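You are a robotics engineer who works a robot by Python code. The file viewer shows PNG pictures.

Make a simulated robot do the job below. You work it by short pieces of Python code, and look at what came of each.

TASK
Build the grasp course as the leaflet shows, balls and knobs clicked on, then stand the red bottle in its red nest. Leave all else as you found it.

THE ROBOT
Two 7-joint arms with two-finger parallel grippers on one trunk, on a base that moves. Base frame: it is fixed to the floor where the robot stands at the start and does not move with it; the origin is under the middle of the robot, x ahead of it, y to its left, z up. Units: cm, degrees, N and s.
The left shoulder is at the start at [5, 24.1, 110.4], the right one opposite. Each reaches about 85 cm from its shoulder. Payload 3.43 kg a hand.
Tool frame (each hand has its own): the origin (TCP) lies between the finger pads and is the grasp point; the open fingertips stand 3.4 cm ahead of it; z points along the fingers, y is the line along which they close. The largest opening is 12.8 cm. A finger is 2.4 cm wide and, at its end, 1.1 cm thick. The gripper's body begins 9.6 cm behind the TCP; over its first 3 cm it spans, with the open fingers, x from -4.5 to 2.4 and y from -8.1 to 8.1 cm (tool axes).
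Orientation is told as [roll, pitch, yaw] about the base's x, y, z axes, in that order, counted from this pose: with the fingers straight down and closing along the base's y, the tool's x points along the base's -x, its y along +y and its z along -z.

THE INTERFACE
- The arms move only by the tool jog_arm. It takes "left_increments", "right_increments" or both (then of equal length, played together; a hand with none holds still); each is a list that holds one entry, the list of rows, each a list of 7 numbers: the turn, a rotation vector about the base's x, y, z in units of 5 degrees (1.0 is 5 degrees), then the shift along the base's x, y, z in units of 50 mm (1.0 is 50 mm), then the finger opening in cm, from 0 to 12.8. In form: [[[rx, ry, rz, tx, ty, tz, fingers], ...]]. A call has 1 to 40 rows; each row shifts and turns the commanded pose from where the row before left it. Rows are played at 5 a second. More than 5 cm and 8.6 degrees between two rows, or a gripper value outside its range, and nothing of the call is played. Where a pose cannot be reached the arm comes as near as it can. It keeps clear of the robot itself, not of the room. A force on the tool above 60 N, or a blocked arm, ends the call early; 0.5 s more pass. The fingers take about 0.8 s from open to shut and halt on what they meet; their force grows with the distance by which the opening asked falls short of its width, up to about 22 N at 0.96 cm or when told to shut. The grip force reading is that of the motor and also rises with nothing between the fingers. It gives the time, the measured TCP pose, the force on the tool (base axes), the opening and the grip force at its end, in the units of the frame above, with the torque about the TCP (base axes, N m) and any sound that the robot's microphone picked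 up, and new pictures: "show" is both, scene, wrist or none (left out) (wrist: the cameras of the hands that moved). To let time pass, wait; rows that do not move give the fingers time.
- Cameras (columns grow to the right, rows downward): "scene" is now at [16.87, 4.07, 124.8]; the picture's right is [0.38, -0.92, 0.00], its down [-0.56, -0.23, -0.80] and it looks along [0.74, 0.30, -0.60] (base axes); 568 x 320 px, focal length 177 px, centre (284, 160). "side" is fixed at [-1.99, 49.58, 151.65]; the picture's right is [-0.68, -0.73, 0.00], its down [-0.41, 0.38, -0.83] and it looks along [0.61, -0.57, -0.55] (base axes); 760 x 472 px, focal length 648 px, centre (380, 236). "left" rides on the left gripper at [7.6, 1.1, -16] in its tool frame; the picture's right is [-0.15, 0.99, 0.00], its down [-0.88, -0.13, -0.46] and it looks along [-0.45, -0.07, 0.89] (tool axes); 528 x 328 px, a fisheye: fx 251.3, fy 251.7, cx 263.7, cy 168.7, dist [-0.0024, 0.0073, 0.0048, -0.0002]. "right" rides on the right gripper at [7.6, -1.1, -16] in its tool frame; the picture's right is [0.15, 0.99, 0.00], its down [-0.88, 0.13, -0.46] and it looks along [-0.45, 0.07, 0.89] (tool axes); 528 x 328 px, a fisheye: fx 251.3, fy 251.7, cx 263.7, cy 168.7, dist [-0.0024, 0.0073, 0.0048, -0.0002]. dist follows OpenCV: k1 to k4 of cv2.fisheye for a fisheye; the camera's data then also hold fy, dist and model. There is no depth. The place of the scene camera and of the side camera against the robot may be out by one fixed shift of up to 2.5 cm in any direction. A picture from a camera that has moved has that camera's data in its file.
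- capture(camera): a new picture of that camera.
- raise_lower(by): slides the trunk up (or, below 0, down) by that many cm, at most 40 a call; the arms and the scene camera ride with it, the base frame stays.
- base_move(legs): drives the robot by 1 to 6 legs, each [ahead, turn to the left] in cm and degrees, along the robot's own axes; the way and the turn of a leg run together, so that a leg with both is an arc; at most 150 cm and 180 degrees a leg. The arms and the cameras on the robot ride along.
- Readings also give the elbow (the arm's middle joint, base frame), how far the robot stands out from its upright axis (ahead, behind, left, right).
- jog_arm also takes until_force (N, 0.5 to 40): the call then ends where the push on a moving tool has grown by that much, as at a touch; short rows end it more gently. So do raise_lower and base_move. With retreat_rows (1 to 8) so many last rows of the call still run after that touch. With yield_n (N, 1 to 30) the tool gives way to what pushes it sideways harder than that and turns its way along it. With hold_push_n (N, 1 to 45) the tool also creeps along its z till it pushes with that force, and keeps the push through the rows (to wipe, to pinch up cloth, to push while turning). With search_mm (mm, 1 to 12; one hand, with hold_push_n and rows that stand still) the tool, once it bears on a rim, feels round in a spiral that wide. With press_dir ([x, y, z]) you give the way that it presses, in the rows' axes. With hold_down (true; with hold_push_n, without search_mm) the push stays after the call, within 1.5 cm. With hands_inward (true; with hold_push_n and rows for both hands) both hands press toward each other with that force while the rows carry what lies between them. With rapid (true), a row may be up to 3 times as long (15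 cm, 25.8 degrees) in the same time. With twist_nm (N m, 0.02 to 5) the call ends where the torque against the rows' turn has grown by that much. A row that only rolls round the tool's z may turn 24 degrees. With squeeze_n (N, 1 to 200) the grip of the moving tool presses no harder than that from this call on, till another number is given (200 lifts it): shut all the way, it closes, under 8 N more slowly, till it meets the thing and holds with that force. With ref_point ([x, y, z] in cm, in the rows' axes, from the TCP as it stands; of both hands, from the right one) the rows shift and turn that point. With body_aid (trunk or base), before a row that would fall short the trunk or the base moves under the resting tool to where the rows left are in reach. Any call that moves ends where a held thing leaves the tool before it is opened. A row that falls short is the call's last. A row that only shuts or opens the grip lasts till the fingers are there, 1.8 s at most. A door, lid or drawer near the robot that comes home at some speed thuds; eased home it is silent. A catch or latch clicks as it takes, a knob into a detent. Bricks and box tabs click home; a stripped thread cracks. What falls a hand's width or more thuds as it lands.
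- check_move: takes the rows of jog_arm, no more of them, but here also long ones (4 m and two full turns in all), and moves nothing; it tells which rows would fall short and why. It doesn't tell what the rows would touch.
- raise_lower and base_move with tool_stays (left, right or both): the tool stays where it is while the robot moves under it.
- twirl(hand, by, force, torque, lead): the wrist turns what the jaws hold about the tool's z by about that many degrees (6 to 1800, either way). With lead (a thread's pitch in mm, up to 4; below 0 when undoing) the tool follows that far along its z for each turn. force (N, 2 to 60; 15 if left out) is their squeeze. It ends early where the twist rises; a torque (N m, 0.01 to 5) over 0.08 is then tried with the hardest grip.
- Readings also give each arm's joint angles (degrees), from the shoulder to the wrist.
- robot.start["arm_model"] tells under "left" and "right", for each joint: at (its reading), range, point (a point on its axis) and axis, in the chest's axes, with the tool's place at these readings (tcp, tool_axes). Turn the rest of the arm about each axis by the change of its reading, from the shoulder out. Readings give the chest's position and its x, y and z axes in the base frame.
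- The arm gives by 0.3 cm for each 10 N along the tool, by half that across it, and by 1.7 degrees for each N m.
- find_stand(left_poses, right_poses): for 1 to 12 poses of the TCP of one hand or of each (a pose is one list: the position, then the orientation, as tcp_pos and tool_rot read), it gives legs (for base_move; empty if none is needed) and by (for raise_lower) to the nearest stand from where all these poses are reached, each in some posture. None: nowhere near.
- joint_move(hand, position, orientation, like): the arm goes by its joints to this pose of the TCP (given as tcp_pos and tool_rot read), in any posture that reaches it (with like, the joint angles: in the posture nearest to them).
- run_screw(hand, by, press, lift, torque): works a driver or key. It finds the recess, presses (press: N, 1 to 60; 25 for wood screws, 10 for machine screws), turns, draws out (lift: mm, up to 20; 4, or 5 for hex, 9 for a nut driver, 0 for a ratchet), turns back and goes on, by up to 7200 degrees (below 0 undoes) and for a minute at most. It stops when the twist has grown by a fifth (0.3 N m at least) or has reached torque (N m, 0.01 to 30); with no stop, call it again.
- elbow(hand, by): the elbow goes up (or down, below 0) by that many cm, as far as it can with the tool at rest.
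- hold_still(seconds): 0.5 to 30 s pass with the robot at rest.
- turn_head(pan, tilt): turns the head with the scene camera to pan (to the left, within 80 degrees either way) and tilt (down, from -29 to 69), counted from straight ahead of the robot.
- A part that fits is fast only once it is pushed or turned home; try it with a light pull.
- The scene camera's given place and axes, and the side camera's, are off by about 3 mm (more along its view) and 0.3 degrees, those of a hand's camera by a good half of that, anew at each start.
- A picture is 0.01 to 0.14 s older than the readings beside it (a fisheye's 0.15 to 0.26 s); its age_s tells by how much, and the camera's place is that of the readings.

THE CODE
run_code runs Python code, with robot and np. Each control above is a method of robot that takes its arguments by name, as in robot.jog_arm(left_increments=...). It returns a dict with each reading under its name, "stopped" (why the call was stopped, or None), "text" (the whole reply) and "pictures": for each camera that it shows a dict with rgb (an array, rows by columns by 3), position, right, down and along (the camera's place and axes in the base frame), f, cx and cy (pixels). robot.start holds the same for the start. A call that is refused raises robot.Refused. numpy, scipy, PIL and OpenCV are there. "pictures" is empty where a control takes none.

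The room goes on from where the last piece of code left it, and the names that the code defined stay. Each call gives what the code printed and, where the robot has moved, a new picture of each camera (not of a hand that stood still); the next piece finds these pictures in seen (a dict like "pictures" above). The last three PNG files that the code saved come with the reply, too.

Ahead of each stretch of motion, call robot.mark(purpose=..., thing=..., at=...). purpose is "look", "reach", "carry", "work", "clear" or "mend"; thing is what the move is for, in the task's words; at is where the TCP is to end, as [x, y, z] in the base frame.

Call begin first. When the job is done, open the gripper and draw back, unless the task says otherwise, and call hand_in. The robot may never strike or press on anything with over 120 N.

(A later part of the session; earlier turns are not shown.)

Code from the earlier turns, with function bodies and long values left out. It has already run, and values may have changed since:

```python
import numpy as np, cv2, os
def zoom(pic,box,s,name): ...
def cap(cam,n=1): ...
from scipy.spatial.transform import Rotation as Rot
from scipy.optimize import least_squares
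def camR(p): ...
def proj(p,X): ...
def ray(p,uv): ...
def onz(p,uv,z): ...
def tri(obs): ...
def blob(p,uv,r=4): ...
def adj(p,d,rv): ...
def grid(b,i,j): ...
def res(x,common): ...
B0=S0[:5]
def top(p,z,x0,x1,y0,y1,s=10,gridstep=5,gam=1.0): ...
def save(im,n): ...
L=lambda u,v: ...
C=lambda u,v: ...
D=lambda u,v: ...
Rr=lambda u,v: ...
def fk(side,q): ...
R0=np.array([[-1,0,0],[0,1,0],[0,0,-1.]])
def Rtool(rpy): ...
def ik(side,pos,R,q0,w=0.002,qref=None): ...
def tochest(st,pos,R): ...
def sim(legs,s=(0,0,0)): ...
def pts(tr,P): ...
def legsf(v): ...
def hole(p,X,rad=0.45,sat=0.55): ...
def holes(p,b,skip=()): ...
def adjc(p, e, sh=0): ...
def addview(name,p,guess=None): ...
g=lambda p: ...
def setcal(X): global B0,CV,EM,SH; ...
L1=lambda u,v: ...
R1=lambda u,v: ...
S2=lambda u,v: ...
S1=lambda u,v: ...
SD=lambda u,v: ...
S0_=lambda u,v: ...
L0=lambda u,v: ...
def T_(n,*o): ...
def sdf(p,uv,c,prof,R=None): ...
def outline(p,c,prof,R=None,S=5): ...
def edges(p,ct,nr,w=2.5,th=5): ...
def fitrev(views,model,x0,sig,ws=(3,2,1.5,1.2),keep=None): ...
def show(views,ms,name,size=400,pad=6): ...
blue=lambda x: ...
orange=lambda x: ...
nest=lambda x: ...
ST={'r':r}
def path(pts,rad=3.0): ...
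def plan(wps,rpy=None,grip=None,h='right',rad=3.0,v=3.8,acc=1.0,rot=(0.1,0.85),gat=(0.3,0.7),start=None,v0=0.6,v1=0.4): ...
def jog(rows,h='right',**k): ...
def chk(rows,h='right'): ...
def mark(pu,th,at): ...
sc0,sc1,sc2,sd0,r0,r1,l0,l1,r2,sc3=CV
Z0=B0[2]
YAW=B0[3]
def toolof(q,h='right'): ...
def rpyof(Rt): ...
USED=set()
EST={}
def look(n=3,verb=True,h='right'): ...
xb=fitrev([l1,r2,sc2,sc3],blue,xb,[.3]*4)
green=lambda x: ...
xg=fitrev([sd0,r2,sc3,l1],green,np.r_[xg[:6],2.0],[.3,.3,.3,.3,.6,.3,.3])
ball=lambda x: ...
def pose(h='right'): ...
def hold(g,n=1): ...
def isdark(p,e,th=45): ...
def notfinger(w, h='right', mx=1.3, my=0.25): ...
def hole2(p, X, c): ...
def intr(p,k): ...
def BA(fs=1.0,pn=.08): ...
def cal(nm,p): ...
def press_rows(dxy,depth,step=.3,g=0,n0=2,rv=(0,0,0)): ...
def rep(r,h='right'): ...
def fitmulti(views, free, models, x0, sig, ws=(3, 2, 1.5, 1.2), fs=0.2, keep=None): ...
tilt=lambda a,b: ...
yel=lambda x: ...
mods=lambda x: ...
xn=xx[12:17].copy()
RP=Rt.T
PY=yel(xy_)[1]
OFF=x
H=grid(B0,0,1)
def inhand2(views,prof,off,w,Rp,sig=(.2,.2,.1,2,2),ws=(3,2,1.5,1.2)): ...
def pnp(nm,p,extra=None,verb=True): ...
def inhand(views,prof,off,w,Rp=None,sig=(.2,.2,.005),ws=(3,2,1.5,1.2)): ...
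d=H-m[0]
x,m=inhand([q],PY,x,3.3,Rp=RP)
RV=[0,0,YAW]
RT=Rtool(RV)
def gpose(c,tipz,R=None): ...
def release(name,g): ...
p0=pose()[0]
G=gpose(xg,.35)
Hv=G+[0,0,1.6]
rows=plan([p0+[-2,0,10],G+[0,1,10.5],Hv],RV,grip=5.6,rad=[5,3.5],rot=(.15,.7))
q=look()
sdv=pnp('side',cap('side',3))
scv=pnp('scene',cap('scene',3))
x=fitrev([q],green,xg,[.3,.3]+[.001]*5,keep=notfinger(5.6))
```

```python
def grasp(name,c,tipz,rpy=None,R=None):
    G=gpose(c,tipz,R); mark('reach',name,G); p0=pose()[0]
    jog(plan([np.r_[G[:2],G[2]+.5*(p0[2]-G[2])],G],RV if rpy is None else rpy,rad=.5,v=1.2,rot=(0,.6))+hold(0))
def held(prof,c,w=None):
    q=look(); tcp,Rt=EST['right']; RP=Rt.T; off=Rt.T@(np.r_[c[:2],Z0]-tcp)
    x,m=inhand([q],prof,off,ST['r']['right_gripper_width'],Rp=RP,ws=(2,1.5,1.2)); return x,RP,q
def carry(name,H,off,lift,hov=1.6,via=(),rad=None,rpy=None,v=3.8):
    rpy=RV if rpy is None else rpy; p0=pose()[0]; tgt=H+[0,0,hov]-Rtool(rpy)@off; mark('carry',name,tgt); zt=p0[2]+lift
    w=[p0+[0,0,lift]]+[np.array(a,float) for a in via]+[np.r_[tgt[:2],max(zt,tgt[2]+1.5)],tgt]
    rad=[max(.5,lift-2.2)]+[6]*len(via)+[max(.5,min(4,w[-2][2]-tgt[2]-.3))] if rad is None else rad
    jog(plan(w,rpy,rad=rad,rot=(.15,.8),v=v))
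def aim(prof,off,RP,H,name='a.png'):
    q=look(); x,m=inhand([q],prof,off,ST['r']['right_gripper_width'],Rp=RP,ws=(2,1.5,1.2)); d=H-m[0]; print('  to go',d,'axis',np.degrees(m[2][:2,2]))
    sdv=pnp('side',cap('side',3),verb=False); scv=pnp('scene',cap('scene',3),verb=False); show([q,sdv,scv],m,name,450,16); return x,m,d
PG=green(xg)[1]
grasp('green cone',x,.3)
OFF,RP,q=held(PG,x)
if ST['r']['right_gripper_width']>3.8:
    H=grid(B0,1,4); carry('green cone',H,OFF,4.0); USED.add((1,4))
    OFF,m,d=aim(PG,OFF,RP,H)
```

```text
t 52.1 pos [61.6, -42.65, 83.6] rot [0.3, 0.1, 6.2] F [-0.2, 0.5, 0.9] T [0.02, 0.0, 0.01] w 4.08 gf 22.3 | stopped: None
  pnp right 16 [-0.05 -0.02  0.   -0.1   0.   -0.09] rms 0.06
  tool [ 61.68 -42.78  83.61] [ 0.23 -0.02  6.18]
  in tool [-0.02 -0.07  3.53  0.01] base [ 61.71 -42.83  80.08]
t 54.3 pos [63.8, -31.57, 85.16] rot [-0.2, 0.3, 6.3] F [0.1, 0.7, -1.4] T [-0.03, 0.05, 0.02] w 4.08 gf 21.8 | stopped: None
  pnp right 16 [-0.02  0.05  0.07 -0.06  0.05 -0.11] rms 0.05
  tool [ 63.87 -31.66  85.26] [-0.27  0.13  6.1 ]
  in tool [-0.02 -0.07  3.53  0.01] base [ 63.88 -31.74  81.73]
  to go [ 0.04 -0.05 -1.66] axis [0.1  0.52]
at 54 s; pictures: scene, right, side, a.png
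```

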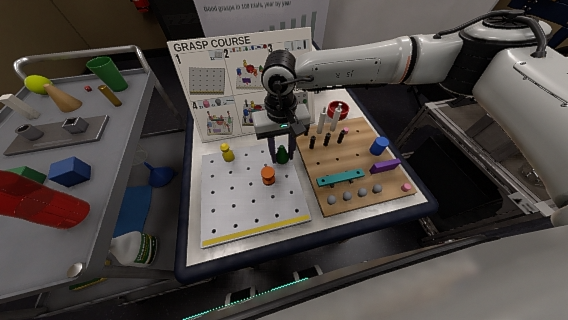

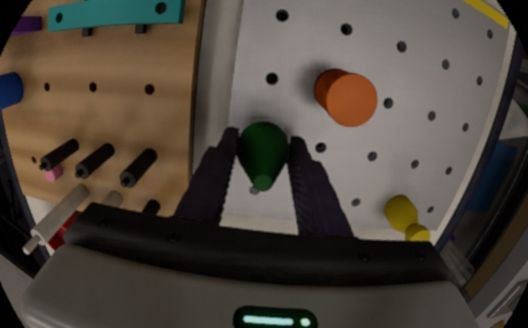

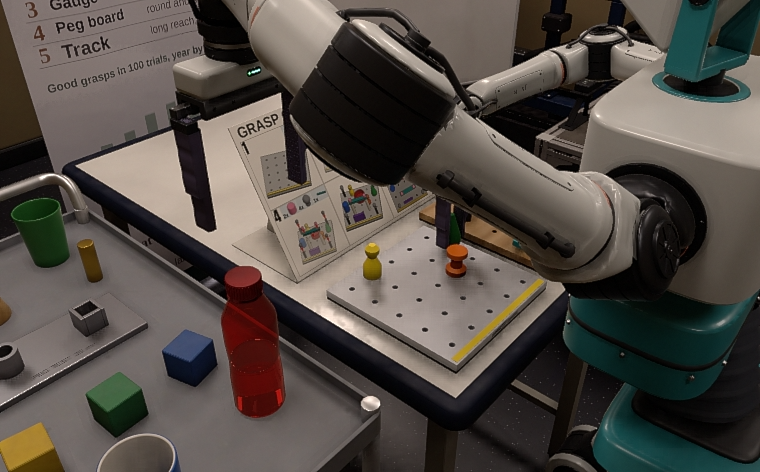

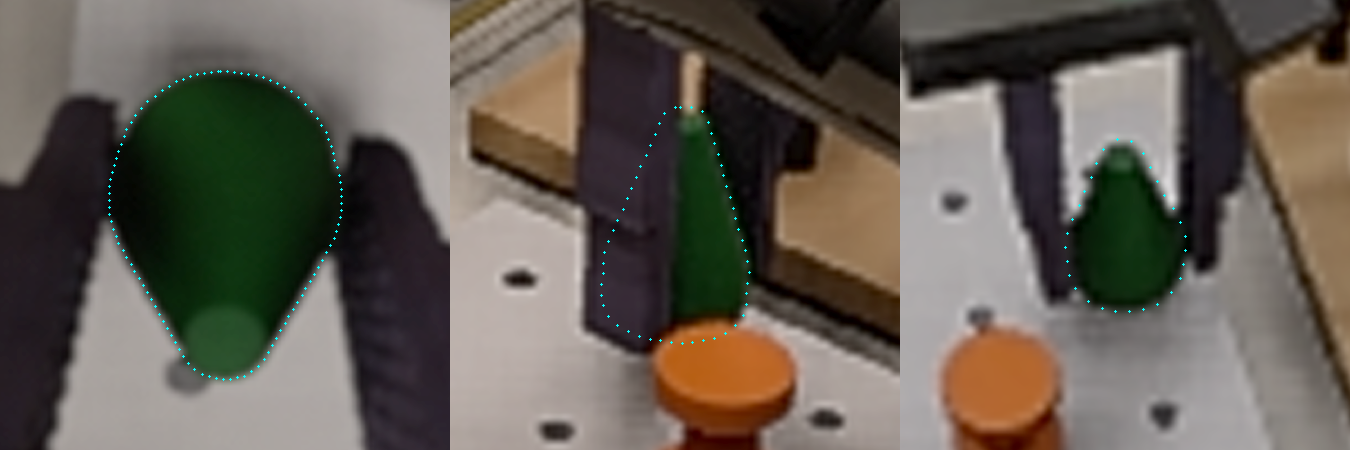

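```python
def press(name,d,off,H,F=12,over=.45,rv=(0,0,0)):
    mark('work',name,EST['right'][0]+d); jog(press_rows(d[:2],-d[2]+over,rv=rv),until_force=F)
    q=look(); tcp,Rt=EST['right']; e=tcp+Rt@off-H; print('  seat error',e); return e,q
def goto(name,G,up,opn,rpy=None,hov=1.6,top=None,via=(),rad=None,rot=(.15,.7),gat=(.3,.7)):
    p0=pose()[0]; top=p0[2]+up if top is None else top; mark('reach',name,G)
    w=[p0+[0,0,up]]+[np.array(a,float) for a in via]+[np.r_[G[:2],top],G+[0,0,hov]]
    jog(plan(w,RV if rpy is None else rpy,grip=opn,rad=[3.5]+[6]*len(via)+[3.5] if rad is None else rad,rot=rot,gat=gat))
e,q=press('green cone',d,OFF,H)
if abs(e[2])<.15:
    release('green cone',5.4)
    goto('blue cylinder',gpose(xb,.6),9,5.5)
    q=look(); x=fitrev([q],blue,xb,[.3,.3]+[.001]*2,keep=notfinger(5.5)); print(x[:2],xb[:2])
    sdv=pnp('side',cap('side',3)); scv=pnp('scene',cap('scene',3))
    save(np.hstack([show([q],blue(x),None,440,14),show([sdv,scv],(H,PG),None,440,10)]),'a.png')
```

```text
t 56.2 pos [63.99, -31.57, 83.6] rot [0.0, 0.1, 6.2] F [-1.8, -2.2, 10.8] T [0.08, 0.03, 0.02] w 4.08 gf 22.0 | stopped: None
  pnp right 15 [-0.01  0.08  0.07 -0.17  0.11 -0.11] rms 0.05
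  tool [ 63.95 -31.73  83.6 ] [-0.1   0.13  6.18]
  seat error [ 0.04 -0.01 -0.01]
t 57.4 pos [63.99, -31.58, 83.6] rot [0.0, 0.1, 6.2] F [-0.1, -0.3, -0.5] T [0.0, 0.0, 0.04] w 5.4 gf 0.0 | stopped: None
t 61.0 pos [63.96, -62.75, 85.13] rot [0.0, 0.1, 6.2] F [0.3, 0.8, 0.0] T [-0.01, -0.03, -0.01] w 5.4 gf 0.2 | stopped: None
  pnp right 4 [ 0.1  -0.05  0.07 -0.03  0.03 -0.11] rms 0.06
  tool [ 63.97 -62.91  85.19] [0.13 0.01 6.17]
[ 63.89 -62.74] [ 63.92 -62.8 ]
  pnp side 19 [-0.01  0.    0.01 -0.    0.    0.  ] rms 0.07
  pnp scene 20 [-0.   -0.04  0.04 -0.02 -0.01 -0.01] rms 0.08
at 61 s; pictures: scene, right, side, a.png
```

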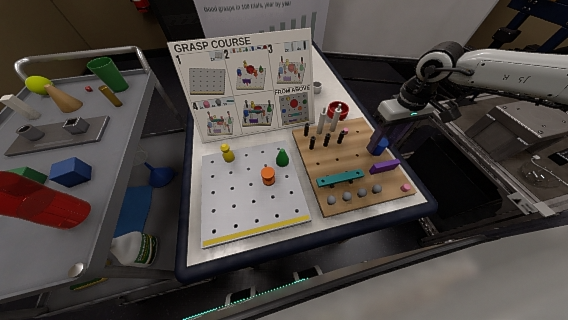

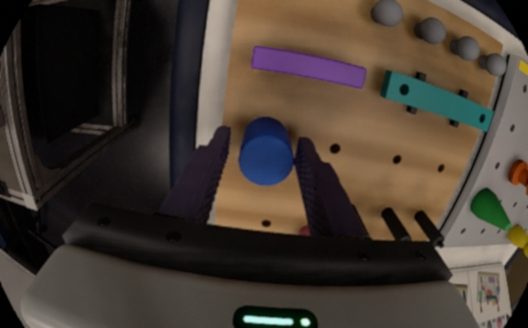

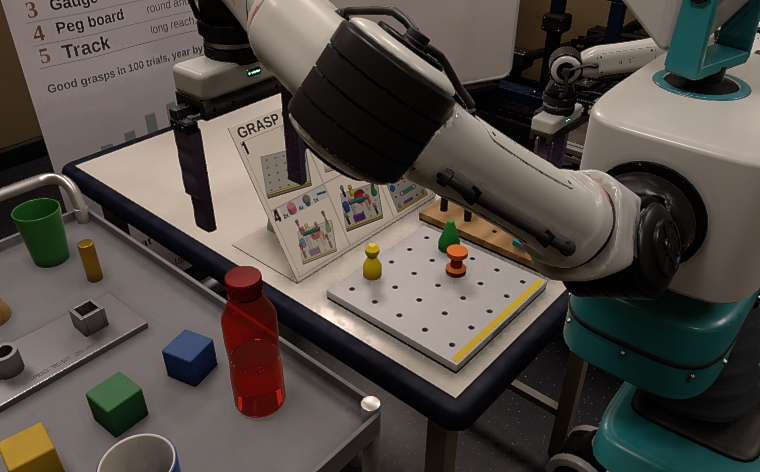

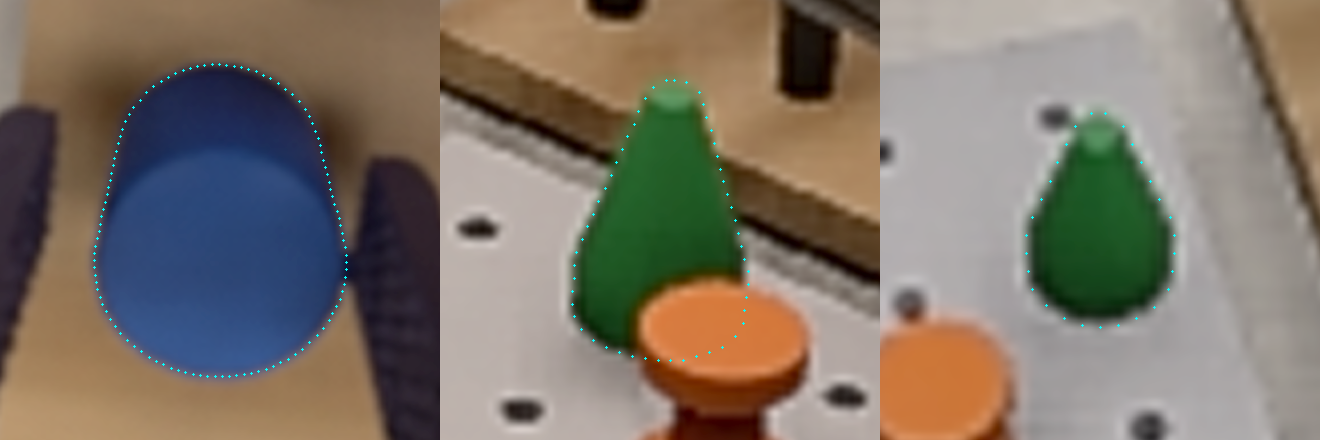

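```python
rb1=q; PB=blue(xb)[1]
grasp('blue cylinder',x,.8)
OFF,RP,q=held(PB,x); rb2=q
if ST['r']['right_gripper_width']>3.5:
    H=grid(B0,2,0); carry('blue cylinder',H,OFF,8.5,rad=[5,5]); USED.add((2,0))
    OFF,m,d=aim(PB,OFF,RP,H)
```

```text
t 63.1 pos [63.85, -62.72, 84.32] rot [0.0, 0.2, 6.2] F [-0.1, -0.4, -0.2] T [-0.01, 0.01, -0.03] w 3.9 gf 22.1 | stopped: None
  pnp right 3 [ 0.06 -0.01 -0.03 -0.01 -0.01 -0.06] rms 0.04
  tool [ 63.86 -62.73  84.2 ] [0.04 0.07 6.14]
  in tool [-0.04 -0.07  4.13 -0.01] base [ 63.9  -62.8   80.07]
t 67.8 pos [56.21, -10.51, 85.91] rot [0.0, 0.1, 6.2] F [-0.4, -0.2, -1.3] T [-0.01, 0.02, 0.01] w 3.9 gf 21.7 | stopped: None
  pnp right 10 [-0.07  0.21  0.07  0.01  0.05 -0.07] rms 0.06
  tool [ 56.2  -10.49  85.86] [0.08 0.04 6.12]
  in tool [-0.04 -0.06  4.13 -0.01] base [ 56.24 -10.54  81.74]
  to go [-0.05 -0.31 -1.66] axis [-0.03 -0.04]
at 68 s; pictures: scene, right, side, a.png
```

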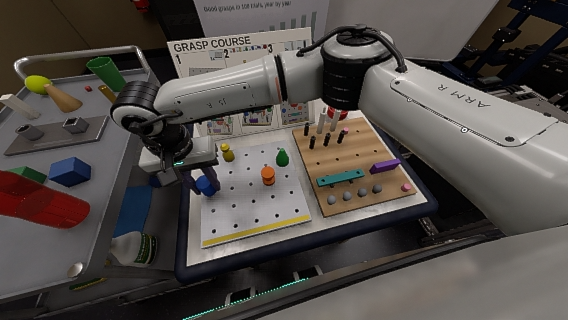

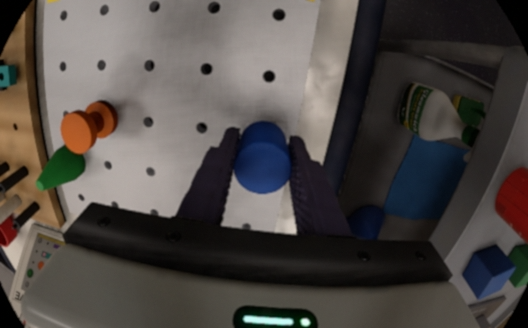

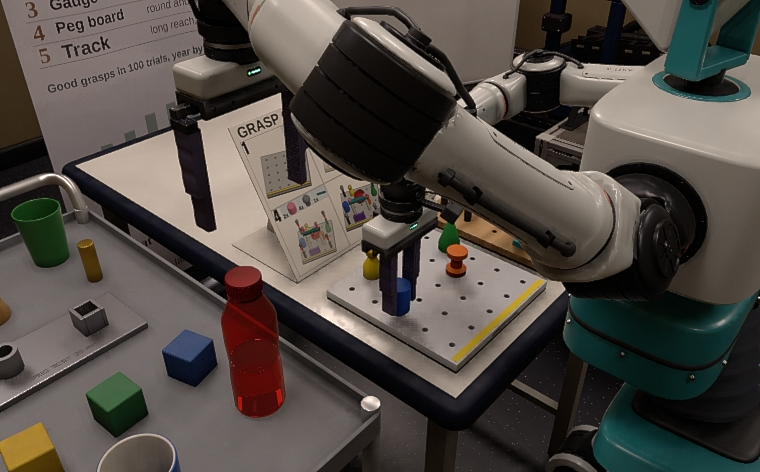

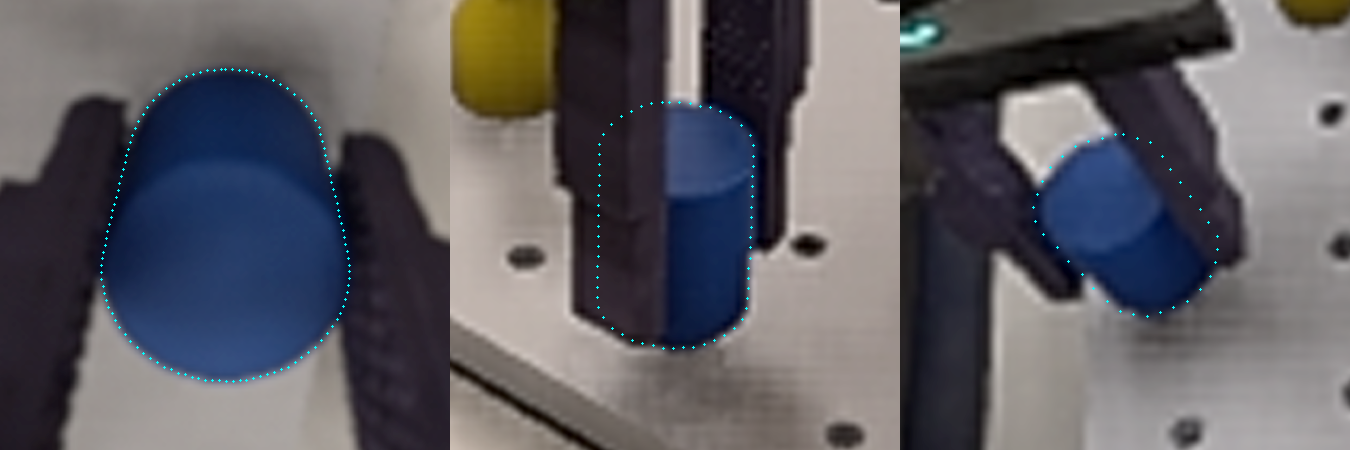

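```python
e,q=press('blue cylinder',d,OFF,H,over=.7)
_sdf,_outline=sdf,outline
def boxpts(c,b,R):
    P_=np.array([[x,y,z] for x in(-b['lx']/2,b['lx']/2) for y in(-b['ly']/2,b['ly']/2) for z in(b['z0'],b['z1'])]); return c+P_@(np.eye(3) if R is None else R).T
def gno(p,c):
    a=c-p['position']; D_=np.linalg.norm(a); a=a/D_; u=np.cross(a,[0.3,1,0.1]); u/=np.linalg.norm(u); return np.array([u,np.cross(a,u),a]),D_
def sdf(p,uv,c,prof,R=None):
    if not isinstance(prof,dict): return _sdf(p,uv,c,prof,R)
    M,D_=gno(p,c); V=(boxpts(c,prof,R)-p['position'])@M.T; V=V[:,:2]/V[:,2:]*D_; d=ray(p,uv)@M.T; d=d[:,:2]/d[:,2:]*D_
    from scipy.spatial import ConvexHull
    eq=ConvexHull(V).equations; return (d@eq[:,:2].T+eq[:,2]).max(1)
def outline(p,c,prof,R=None,S=5):
    if not isinstance(prof,dict): return _outline(p,c,prof,R,S)
    from scipy.spatial import ConvexHull
    M,D_=gno(p,c); B=boxpts(c,prof,R); V=(B-p['position'])@M.T; B=B[ConvexHull(V[:,:2]/V[:,2:]).vertices]; ct=[];nr=[]
    for a,b in zip(B,np.roll(B,-1,0)):
        n=int(np.linalg.norm(np.diff(proj(p,[a,b]),axis=0))/.9)
        if n<4: continue
        u=proj(p,a+(b-a)*np.linspace(0,1,n)[:,None]); t=np.gradient(u,axis=0); t/=np.linalg.norm(t,axis=1,keepdims=True); ct.append(u[1:-1]); nr.append(np.c_[-t[:,1],t[:,0]][1:-1])
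    return np.vstack(ct),np.vstack(nr)
Rz=lambda a:Rot.from_euler('z',a,degrees=True).as_matrix()
purple=lambda x:(np.array([x[0],x[1],Z0]),dict(lx=x[3],ly=x[4],z0=0,z1=x[5]),Rz(x[2]))
xp=fitrev([r2,rb1,sd0,sc3,l1],purple,[56.7,-61.45,YAW,1.3,7.6,3.9],[.3,.3,2,.3,.3,.3]); print('purple',xp)
bar=lambda x:(np.array([x[0],x[1],Z0+x[6]]),dict(lx=x[3],ly=x[4],z0=0,z1=x[5]),Rz(x[2]))
xt=fitrev([r2,rb1,sd0,sc3,l1],bar,[55.2,-47.65,YAW,2.4,13.8,1.0,.95],[.3,.3,2,.3,.3,.3,.3]); print('bar',xt)
save(np.vstack([show([r2,rb1,sd0,sc3],purple(xp),None,330),show([r2,rb1,sd0,sc3],bar(xt),None,330)]),'a.png')
```

```text
t 70.0 pos [56.07, -10.88, 84.15] rot [0.0, 0.1, 6.2] F [0.0, 0.8, 1.6] T [-0.03, 0.02, 0.01] w 3.9 gf 22.0 | stopped: stopped in row 8 (right hand): the force on the tool changed by as much as was asked; the commanded pose now lies on the row's line, as far along as the tool got
  pnp right 10 [-0.14  0.   -0.03 -0.13  0.11 -0.07] rms 0.08
  tool [ 56.11 -10.84  84.22] [0.08 0.02 6.13]
  seat error [-0.04 -0.04  0.02]
purple [ 56.69 -61.5    6.22   1.37   7.81   4.09]
bar [ 55.16 -47.56   6.28   2.38  14.03   1.2    0.87]
at 70 s; pictures: scene, right, side, a.png
```

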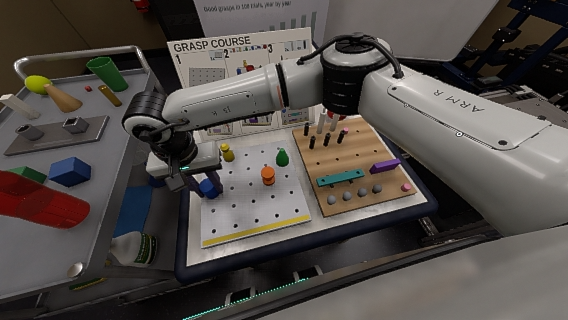

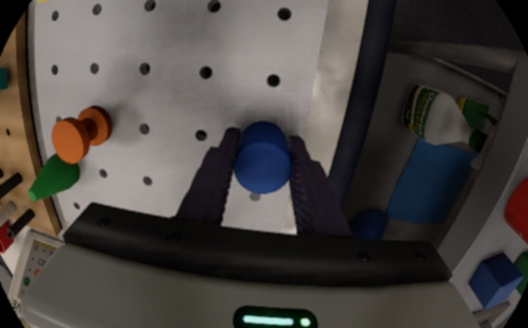

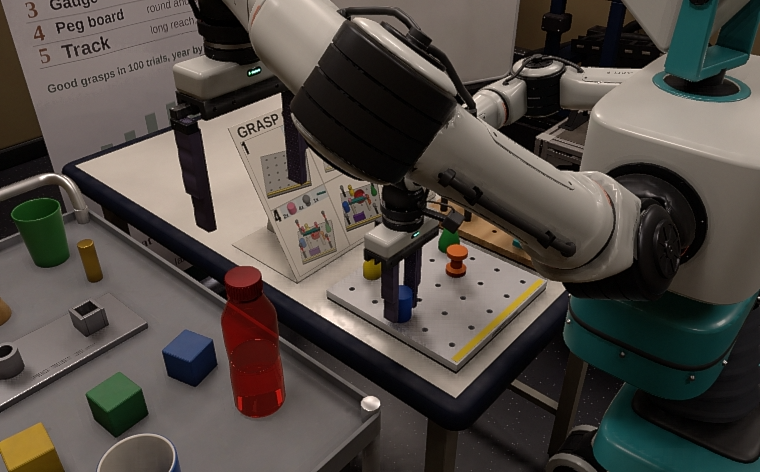

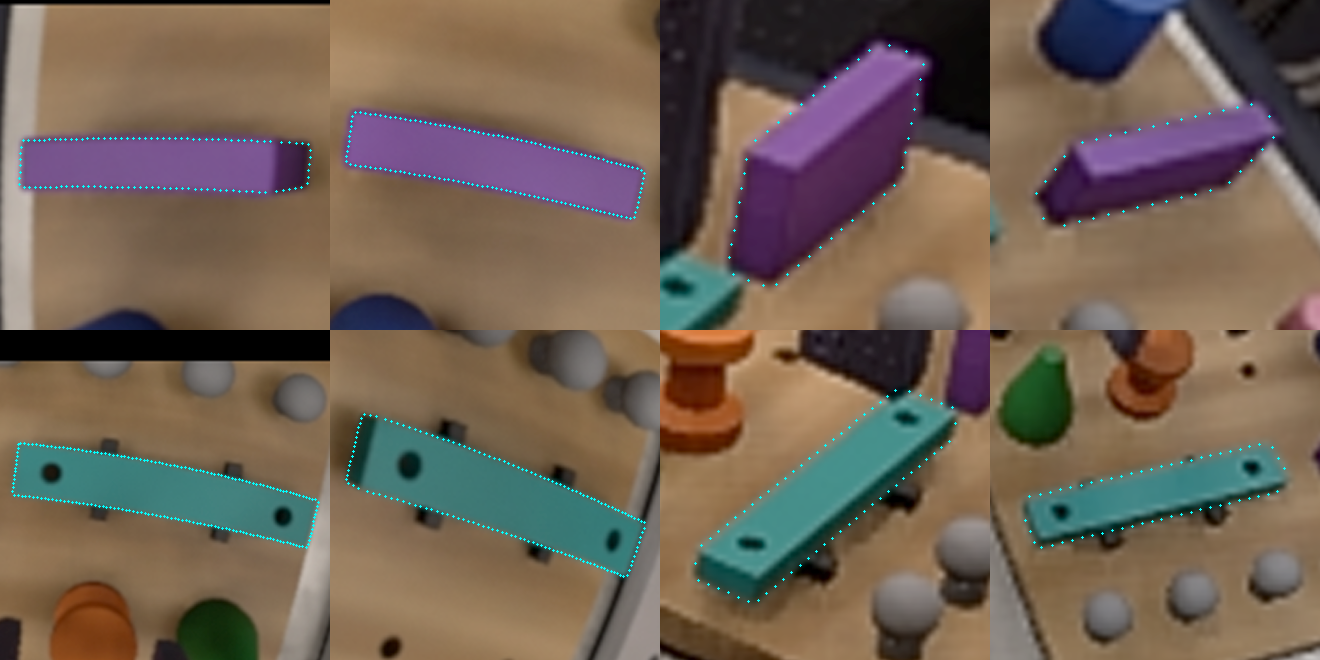

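```python
RW=[0,0,YAW-90]; RTW=Rtool(RW)
release('blue cylinder',5.4)
G=gpose(xp,1.0,RTW)
goto('purple wall',G,8,3.2,rpy=RW,hov=1.6,rot=(.12,.8),gat=(.2,.6)); print(ST['r']['right_joint angles'])
q=look(); x=fitrev([q],purple,xp,[.3,.3,1,.001,.001,.001],keep=notfinger(3.2)); print(x,xp)
sdv=pnp('side',cap('side',3)); scv=pnp('scene',cap('scene',3))
save(np.hstack([show([q],purple(x),None,440,14),show([sdv,scv],(H,PB),None,440,10)]),'a.png')
```

```text
t 70.8 pos [56.17, -10.94, 84.28] rot [0.0, 0.2, 6.2] F [0.4, -0.3, 0.7] T [0.01, 0.01, -0.01] w 5.39 gf 0.0 | stopped: None
t 75.6 pos [56.8, -61.49, 86.17] rot [-0.3, -0.2, -83.1] F [-0.4, -0.1, 0.0] T [-0.01, 0.0, 0.03] w 3.2 gf 0.0 | stopped: None
[81.7, 86.0, -95.3, 119.8, -97.3, 78.8, -54.7]
  pnp right 0 [0. 0. 0. 0. 0. 0.] rms None
  tool [ 56.78 -61.59  86.19] [ -0.23  -0.17 -83.18]
[ 56.77 -61.24   6.35   1.28   7.81   4.09] [ 56.69 -61.5    6.22   1.37   7.81   4.09]
  pnp side 17 [-0.   -0.    0.01  0.    0.    0.  ] rms 0.06
  pnp scene 18 [-0.01 -0.03  0.03 -0.01 -0.01 -0.01] rms 0.08
at 76 s; pictures: scene, right, side, a.png
```

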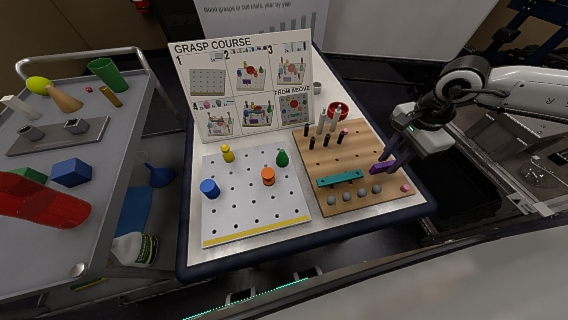

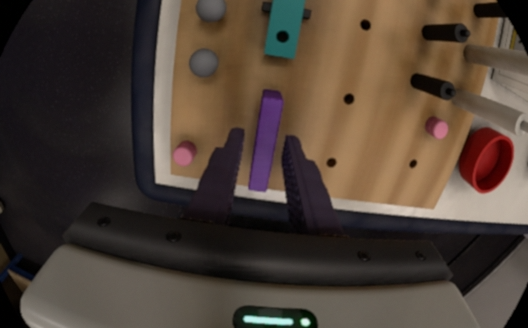

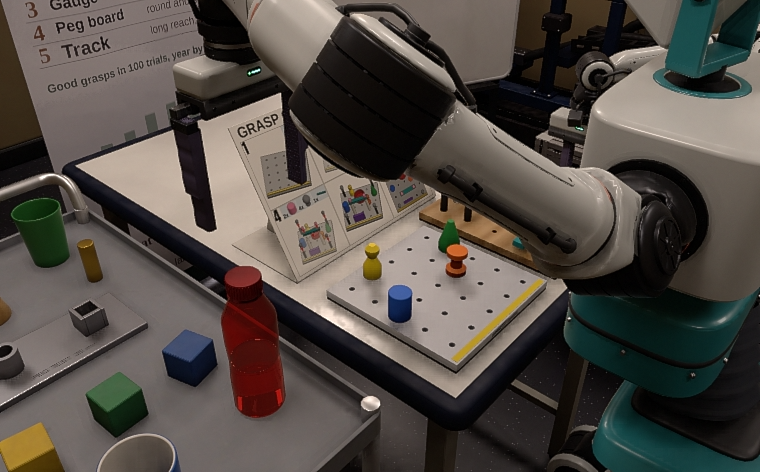

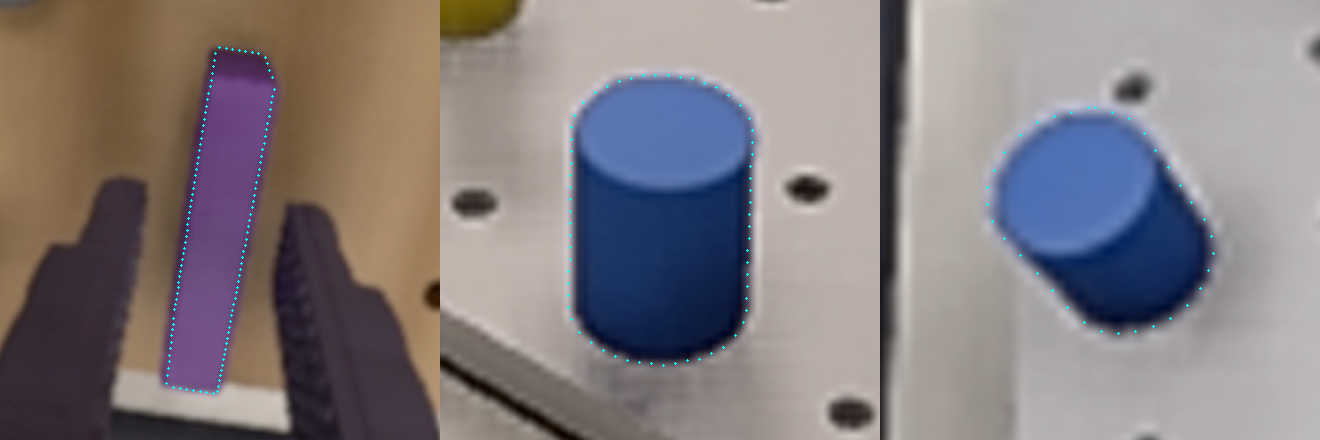

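```python
rp1=q; sc6=scv
LM={'a':[63.16,-56.37,Z0],'b':[73.12,-60.26,Z0],'o':[62.42,-49.3,Z0],'g':[61.7,-42.82,Z0],'bl':[63.9,-62.78,Z0]}
def hole(p,X,rad=0.45,sat=0.55,bgmin=45):
    X=np.array(X,float); c=proj(p,X)[0]; H_,W_=p['rgb'].shape[:2]
    ring=proj(p,[X+rad*np.array([np.cos(a),np.sin(a),0]) for a in np.linspace(0,6.28,12)]); rp=np.linalg.norm(ring-c,axis=1).max()
    r=int(np.ceil(rp+(3.5 if p.get('model') else 2))); c0=c.copy()
    for it in range(4):
        u,v=int(round(c[0])),int(round(c[1]))
        if u-r<0 or v-r<0 or u+r>=W_ or v+r>=H_: return None
        w=p['rgb'][v-r:v+r+1,u-r:u+r+1].astype(float).mean(2); edge=np.r_[w[0],w[-1],w[:,0],w[:,-1]]; bg=np.median(edge)
        if bg-w.min()<0.25*bg or bg<bgmin: return None
        d=np.clip((bg-w)/(bg-w.min())-0.1,0,sat)
        yy,xx=np.mgrid[v-r:v+r+1,u-r:u+r+1]; c=np.array([(d*xx).sum(),(d*yy).sum()])/d.sum()
    if (bg-edge.min())>0.3*(bg-w.min()) or (edge.max()-bg)>0.4*bg or np.linalg.norm(c-c0)>r+1: return None
    return c
for k,X_ in LM.items():
    ob=[(n,p,hole(p,X_)) for n,p in (('r2',r2),('rb1',rb1),('sc6',sc6),('sd0',sd0),('r1',r1),('sc2',sc2))]; ob=[o for o in ob if o[2] is not None and np.linalg.norm(proj(o[1],X_)[0]-o[2])<2.5]
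    print(k,[(n,onz(p,c,Z0)[0][:2].round(2).tolist()) for n,p,c in ob], tri([(p,c) for n,p,c in ob])[0] if len(ob)>1 else None)
    c=hole(rp1,X_); print('   now',None if c is None else onz(rp1,c,Z0)[0])
```

```text
a [('r2', [63.18, -56.3]), ('rb1', [63.14, -56.29]), ('sc6', [63.01, -56.05]), ('sc2', [63.14, -56.35])] [ 63.16 -56.28  79.98]
   now [ 63.24 -56.03  80.08]
b [('r2', [73.21, -60.28]), ('sc6', [72.94, -60.09]), ('r1', [72.76, -60.13]), ('sc2', [73.12, -60.27])] [ 72.86 -60.08  80.28]
   now [ 73.29 -59.98  80.08]
o [('rb1', [62.39, -49.33]), ('sc6', [62.46, -49.39])] [ 62.39 -49.36  80.14]
   now [ 62.49 -49.04  80.08]
g [('rb1', [61.7, -42.84]), ('sc6', [61.76, -42.81])] [ 61.73 -42.81  80.07]
   now None
bl [('sc6', [63.68, -62.61])] None
   now [ 63.94 -62.52  80.08]
at 76 s; pictures: none, as the robot has not moved
```

```python
LM={'a':[63.16,-56.30,Z0],'b':[73.21,-60.27,Z0],'o':[62.41,-49.32,Z0],'g':[61.71,-42.83,Z0],'bl':[63.88,-62.79,Z0]}
ALL=[]
def look(n=3,verb=True,h='right'):
    p=cap(h,n); q=pnp(h,p,verb=False); ex=[]
    if h=='right':
        for k,X_ in LM.items():
            if np.linalg.norm(np.array(X_)-q['position'])>38: continue
            c=hole(q,X_)
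            if c is not None and np.linalg.norm(onz(q,c,X_[2])[0]-X_)<.45: ex.append((np.array(X_),c))
    q=pnp(h,p,extra=ex,verb=verb); EST[h]=toolof(q,h); ALL.append(q)
    if verb: print('  tool',EST[h][0],rpyof(EST[h][1]),'tray marks',len(ex))
    return q
q=look(); rp1=q
x=fitrev([q],purple,xp,[.3,.3,1,.001,.001,.001],keep=notfinger(3.2)); print(x,xp)
grasp('purple wall',xp,1.0,RW,RTW)
q=look(); rp2=q; tcp,Rt=EST['right']; OFF=Rt.T@(np.r_[xp[:2],Z0]-tcp); RP=Rt.T@Rz(YAW); print('expected',OFF)
PP=dict(lx=1.33,ly=7.8,z0=0,z1=4.05)
def inbox(views,b,off,RP,w,sig=(.2,.1,.005,.5,.06,.06),ws=(2,1.5,1.2)):
    tcp,Rt=EST['right']
    m=lambda x:(tcp+Rt@x[:3],dict(b,lx=b['lx']+x[4],ly=b['ly']+x[5]),Rz(x[3])@Rt@RP)
    x=fitrev(views,m,np.r_[off[:3],0,0,0],sig,keep=notfinger(w),ws=ws); mm=m(x); print('  in tool',x,'base',mm[0],'rpy',Rot.from_matrix(mm[2]).as_euler('xyz',degrees=True)); return x,mm
x,m=inbox([q],PP,OFF,RP,1.3); im0=show([q],m,None,450,10)
if 1.0<ST['r']['right_gripper_width']<1.6:
    H=(grid(B0,4,1)+grid(B0,4,2))/2; carry('purple wall',H,OFF,5.5,rpy=RW,rad=[3,3.5]); USED|={(4,1),(4,2)}
    q=look(); x,m=inbox([q],PP,OFF,RP,1.3); print('to go',H-m[0])
    sdv=pnp('side',cap('side',3)); scv=pnp('scene',cap('scene',3)); x2,m2=inbox([sdv,scv],PP,OFF,RP,1.3,ws=(1.5,1.2,1))
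    save(np.vstack([np.hstack([im0,show([q],m,None,450,10)]),show([sdv,scv],m,None,450,12)]),'a.png')
```

```text
pnp right 4 [-0.07 -0.26 -0.01 -0.05 -0.01 -0.01] rms 0.09
  tool [ 56.7  -61.86  86.18] [ -0.22  -0.22 -83.19] tray marks 4
[ 56.76 -61.51   6.45   1.4    7.81   4.09] [ 56.69 -61.5    6.22   1.37   7.81   4.09]
t 77.2 pos [56.8, -61.21, 84.41] rot [-0.2, 0.2, -84.3] F [-0.1, -0.7, -0.9] T [-0.03, -0.01, 0.01] w 1.52 gf 21.9 | stopped: None
  pnp right 4 [-0.16 -0.23 -0.15 -0.02  0.   -0.08] rms 0.08
  tool [ 56.74 -61.53  84.38] [ -0.14   0.16 -84.28] tray marks 4
expected [ 0.03 -0.04  4.3 ]
  in tool [ 0.01 -0.01  4.3  -0.34  0.12  0.03] base [ 56.72 -61.51  80.08] rpy [0.   0.   5.89]
t 81.0 pos [46.53, -19.87, 85.84] rot [-0.1, 0.3, -83.7] F [0.9, 0.2, -1.5] T [-0.01, 0.01, -0.01] w 1.52 gf 21.7 | stopped: None
  pnp right 11 [-0.08 -0.06  0.04  0.04  0.05 -0.12] rms 0.08
  tool [ 46.45 -20.    85.99] [ -0.11   0.11 -83.88] tray marks 0
  in tool [ 0.01  0.    4.3  -0.31  0.07  0.02] base [ 46.44 -19.99  81.69] rpy [-0.05 -0.04  6.32]
to go [-0.13 -0.11 -1.61]
  pnp side 13 [-0. -0.  0. -0.  0.  0.] rms 0.05
  pnp scene 6 [ 0.01 -0.04  0.01 -0.03 -0.02 -0.02] rms 0.05
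  in tool [-0.01 -0.05  4.3  -0.48  0.07  0.06] base [ 46.39 -20.01  81.69] rpy [-0.05 -0.04  6.15]
at 81 s; pictures: scene, right, side, a.png
```

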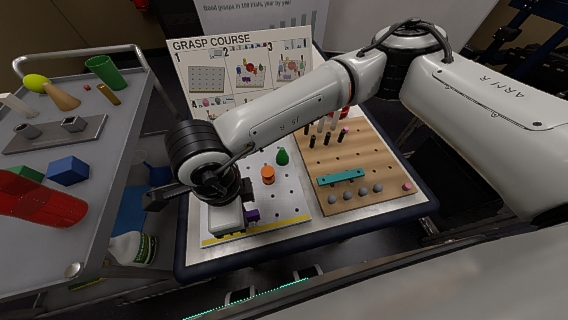

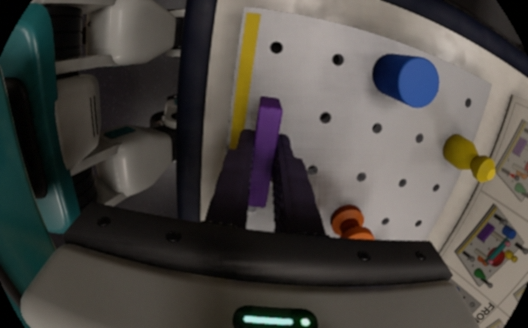

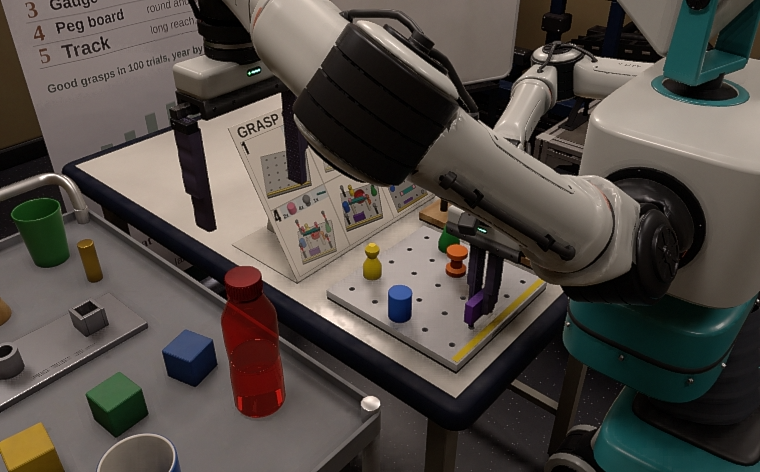

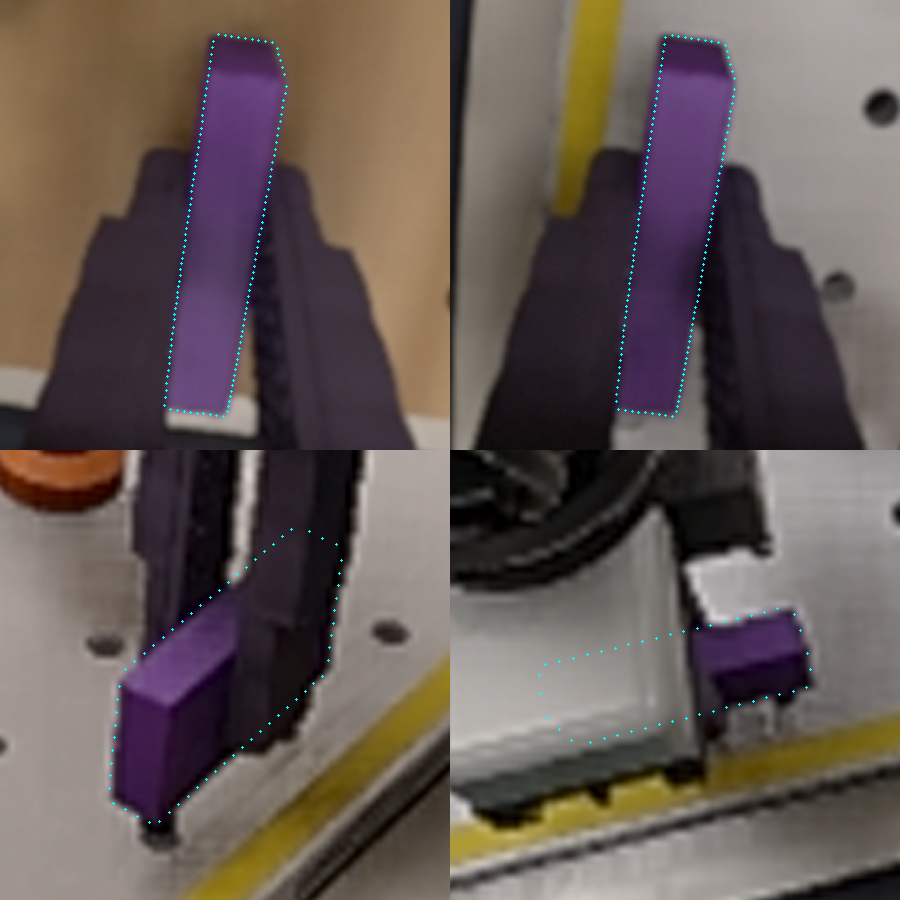

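```python
OFF=(x[:3]+x2[:3])/2; OFF[:2]=x[:2]
e,q=press('purple wall',np.array([-.11,-.10,-1.61]),OFF,H,over=.7)
RN=[0,-10,-6]; Rn=Rtool(RN); cn=xn[:3]; Gn=cn+[0,0,1.6]-Rn@[0,-.04,2.4]
if abs(e[2])<.15:
    release('purple wall',3.0)
    p0=pose()[0]; Hv=Gn-Rn[:,2]*4
    rows=plan([p0+[0,0,10],[66,-44,99.5],Hv-Rn[:,2]*13,Hv],RN,grip=9.6,rad=[5,10,5],rot=(.1,.7)); chk(rows)
    mark('reach','red nest',Gn); jog(rows)
    q=look(4); rn1=q
    xx2,o_,V_=fitmulti([q],[0],lambda x:[nest(xn)],[0.],[1.],ws=(4,3,2,1.5),fs=.25,keep=notfinger(9.6)); print('camera shift by the nest',o_)
    sdv=pnp('side',cap('side',3)); scv=pnp('scene',cap('scene',3))
    save(np.hstack([show([V_[0]],nest(xn),None,440,14),show([sdv,scv],(H,PP,Rz(YAW)),None,440,10)]),'a.png')
```

```text
t 83.2 pos [46.49, -19.98, 84.34] rot [0.3, 0.2, -83.4] F [0.7, -0.2, 0.5] T [0.04, -0.03, -0.01] w 1.52 gf 22.2 | stopped: stopped in row 8 (right hand): the force on the tool changed by as much as was asked; the commanded pose now lies on the row's line, as far along as the tool got
  pnp right 11 [-0.16 -0.08 -0.11  0.01  0.09 -0.1 ] rms 0.05
  tool [ 46.34 -20.07  84.34] [  0.31   0.21 -83.51] tray marks 0
  seat error [ 0.05  0.05 -0.03]
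t 83.8 pos [46.47, -19.98, 84.33] rot [0.3, 0.2, -83.4] F [0.2, -0.4, -0.6] T [0.02, 0.01, -0.01] w 3.02 gf 0.0 | stopped: None
23 rows: every row is in reach
t 88.6 pos [83.1, -55.9, 87.1] rot [-0.2, -10.2, -5.8] F [-0.5, -0.2, 1.1] T [-0.01, 0.01, 0.0] w 9.57 gf 0.1 | stopped: None
  pnp right 0 [0. 0. 0. 0. 0. 0.] rms None
  tool [ 83.21 -55.9   87.1 ] [ -0.24 -10.16  -5.89] tray marks 0
camera shift by the nest [ 0.17 -0.16  0.32]
  pnp side 15 [ 0.  0.  0.  0.  0. -0.] rms 0.09
  pnp scene 15 [-0.   -0.03  0.03 -0.01 -0.01 -0.03] rms 0.05
at 89 s; pictures: scene, right, side, a.png
```

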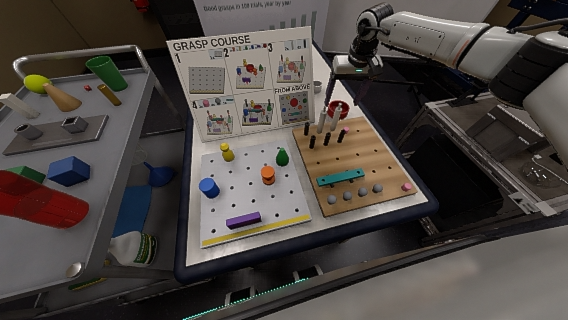

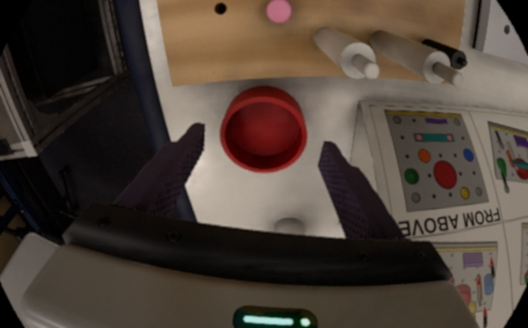

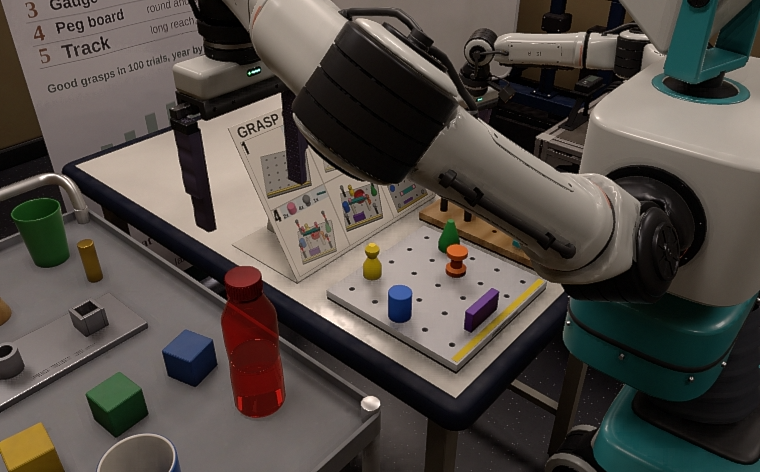

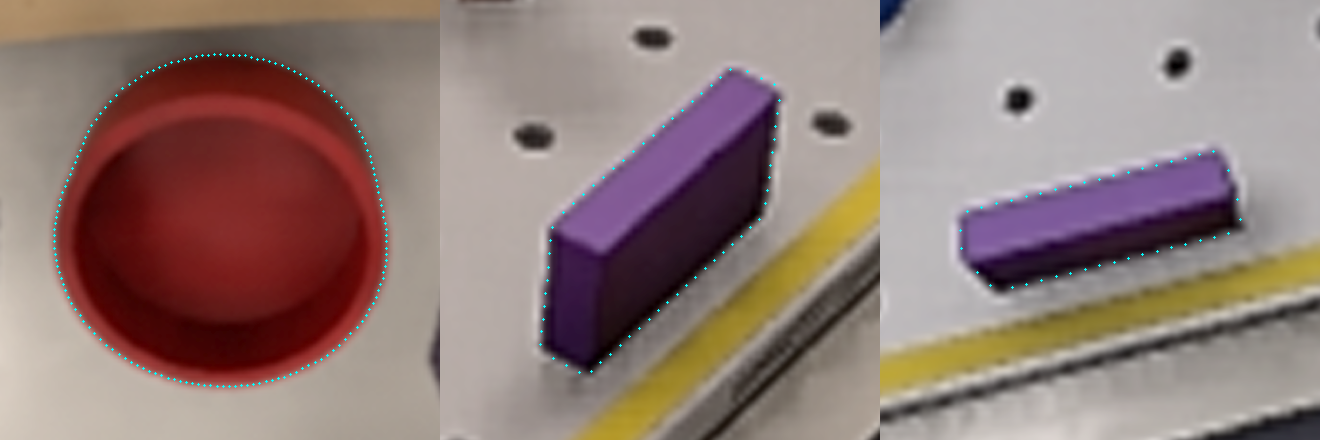

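```python
cb=blob(q,(220,8),6); cg=blob(q,(507,30),4); print(cb,onz(q,cb,Z0),LM['b'],cg,onz(q,cg,Z0),grid(B0,0,4))
ex=[(np.array(LM['b']),cb),(grid(B0,0,4),cg)]
raw=cap('right',4); q=pnp('right',raw,extra=ex); print(toolof(q)[0])
x=fitrev([q],nest,xn,[.3,.3,.001,.05,.1],ws=(3,2,1.5)); print(x,xn)
sc7=scv
wp=lambda x:(np.array([x[0],x[1],Z0]),[(0,x[2]),(x[3],x[2]),(x[3],x[4]),(x[5],x[4])])
rn1=q
XW=[fitrev([rn1,sc7,sc2,sc1],wp,[*c,.95,9.2,.37,11.1],[.2,.2,.1,.4,.1,.3],ws=(2,1.5,1.2,1)) for c in [(74.76,-46.55),(75.28,-51.52)]]; print(np.array(XW))
save(np.vstack([show([rn1,sc7,sc2,sc1],wp(w),None,330) for w in XW]),'a.png')
```

```text
[220.3    8.09] [[ 73.08 -60.02  80.08]] [73.21, -60.27, np.float64(80.07503215687358)] [506.45  29.24] [[ 69.25 -31.54  80.08]] [ 69.31 -31.2   80.08]
  pnp right 2 [ 0.12 -0.16  0.43  0.   -0.01 -0.  ] rms 0.01
[ 83.33 -56.06  87.53]
[ 84.34 -56.24  79.21   3.95   2.97] [ 84.34 -56.24  79.21   3.94   2.92]
[[ 74.73 -46.45   1.01   9.04   0.4   11.1 ]
 [ 75.27 -51.45   1.     9.     0.38  11.08]]
at 89 s; pictures: a.png
```

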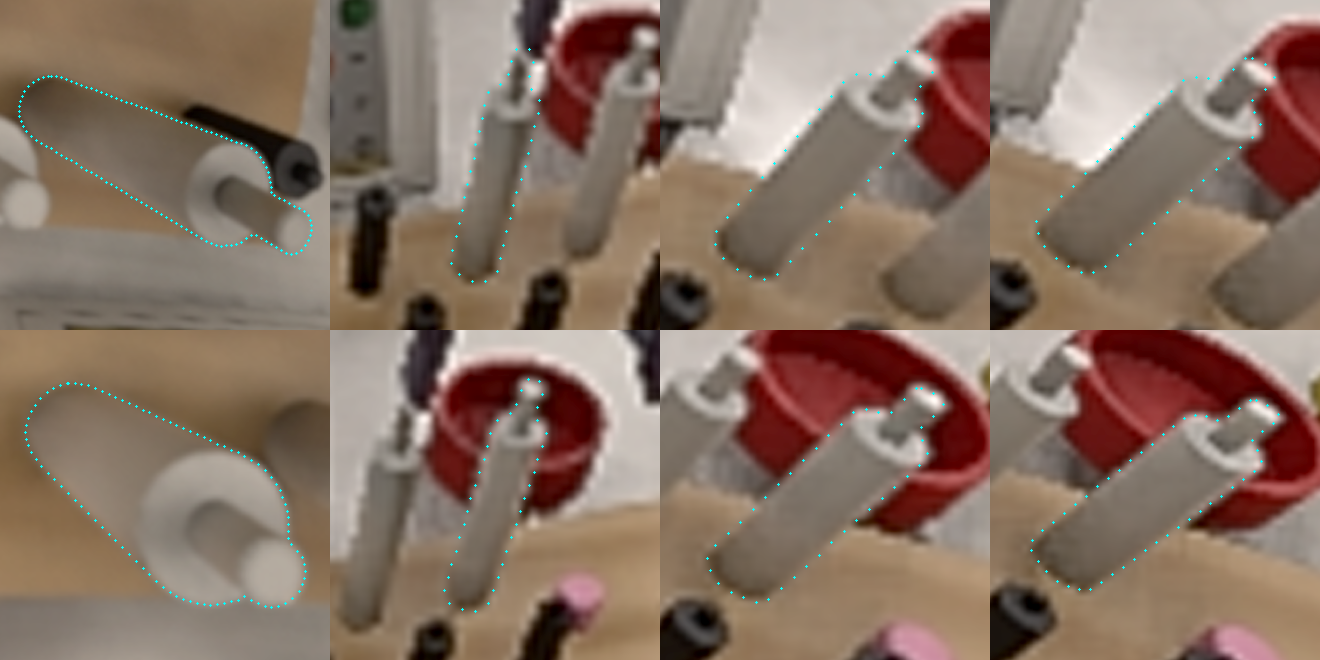

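```python
EST['right']=toolof(rn1); xn=x; PN=nest(xn)[1]
mark('reach','red nest',Gn)
jog(plan([Gn-Rn[:,2]*2,Gn],RN,rad=1,v=1.6,rot=(0,.5))+hold(0))
q=look(4)
xx2,o_,V_=fitmulti([q],[0],lambda x:[wp(XW[0]),wp(XW[1])],[0.],[1.],ws=(5,3,2,1.5),fs=.3); print('camera shift by the posts',o_)
q=V_[0]; EST['right']=toolof(q); tcp,Rt=EST['right']; RP=Rt.T; OFF=Rt.T@(cn-tcp); print('expected',OFF,tcp,Gn)
x,m=inhand([q],PN,OFF,7.9,Rp=RP); show([q],[m,wp(XW[0]),wp(XW[1])],'a.png',900,10)
```

```text
t 90.8 pos [83.78, -55.95, 82.81] rot [0.1, -10.0, -6.0] F [-0.6, -0.3, 0.2] T [-0.03, 0.01, 0.0] w 7.82 gf 21.4 | stopped: None
  pnp right 0 [0. 0. 0. 0. 0. 0.] rms None
  tool [ 83.94 -55.91  82.75] [  0.25 -10.11  -5.98] tray marks 0
camera shift by the posts [ 0.05 -0.25  0.03]
expected [ 0.28 -0.06  3.57] [ 83.99 -56.16  82.78] [ 83.93 -56.16  83.17]
  in tool [ 0.27 -0.06  3.57  0.01] base [ 84.34 -56.24  79.21]
at 91 s; pictures: scene, right, side, a.png
```

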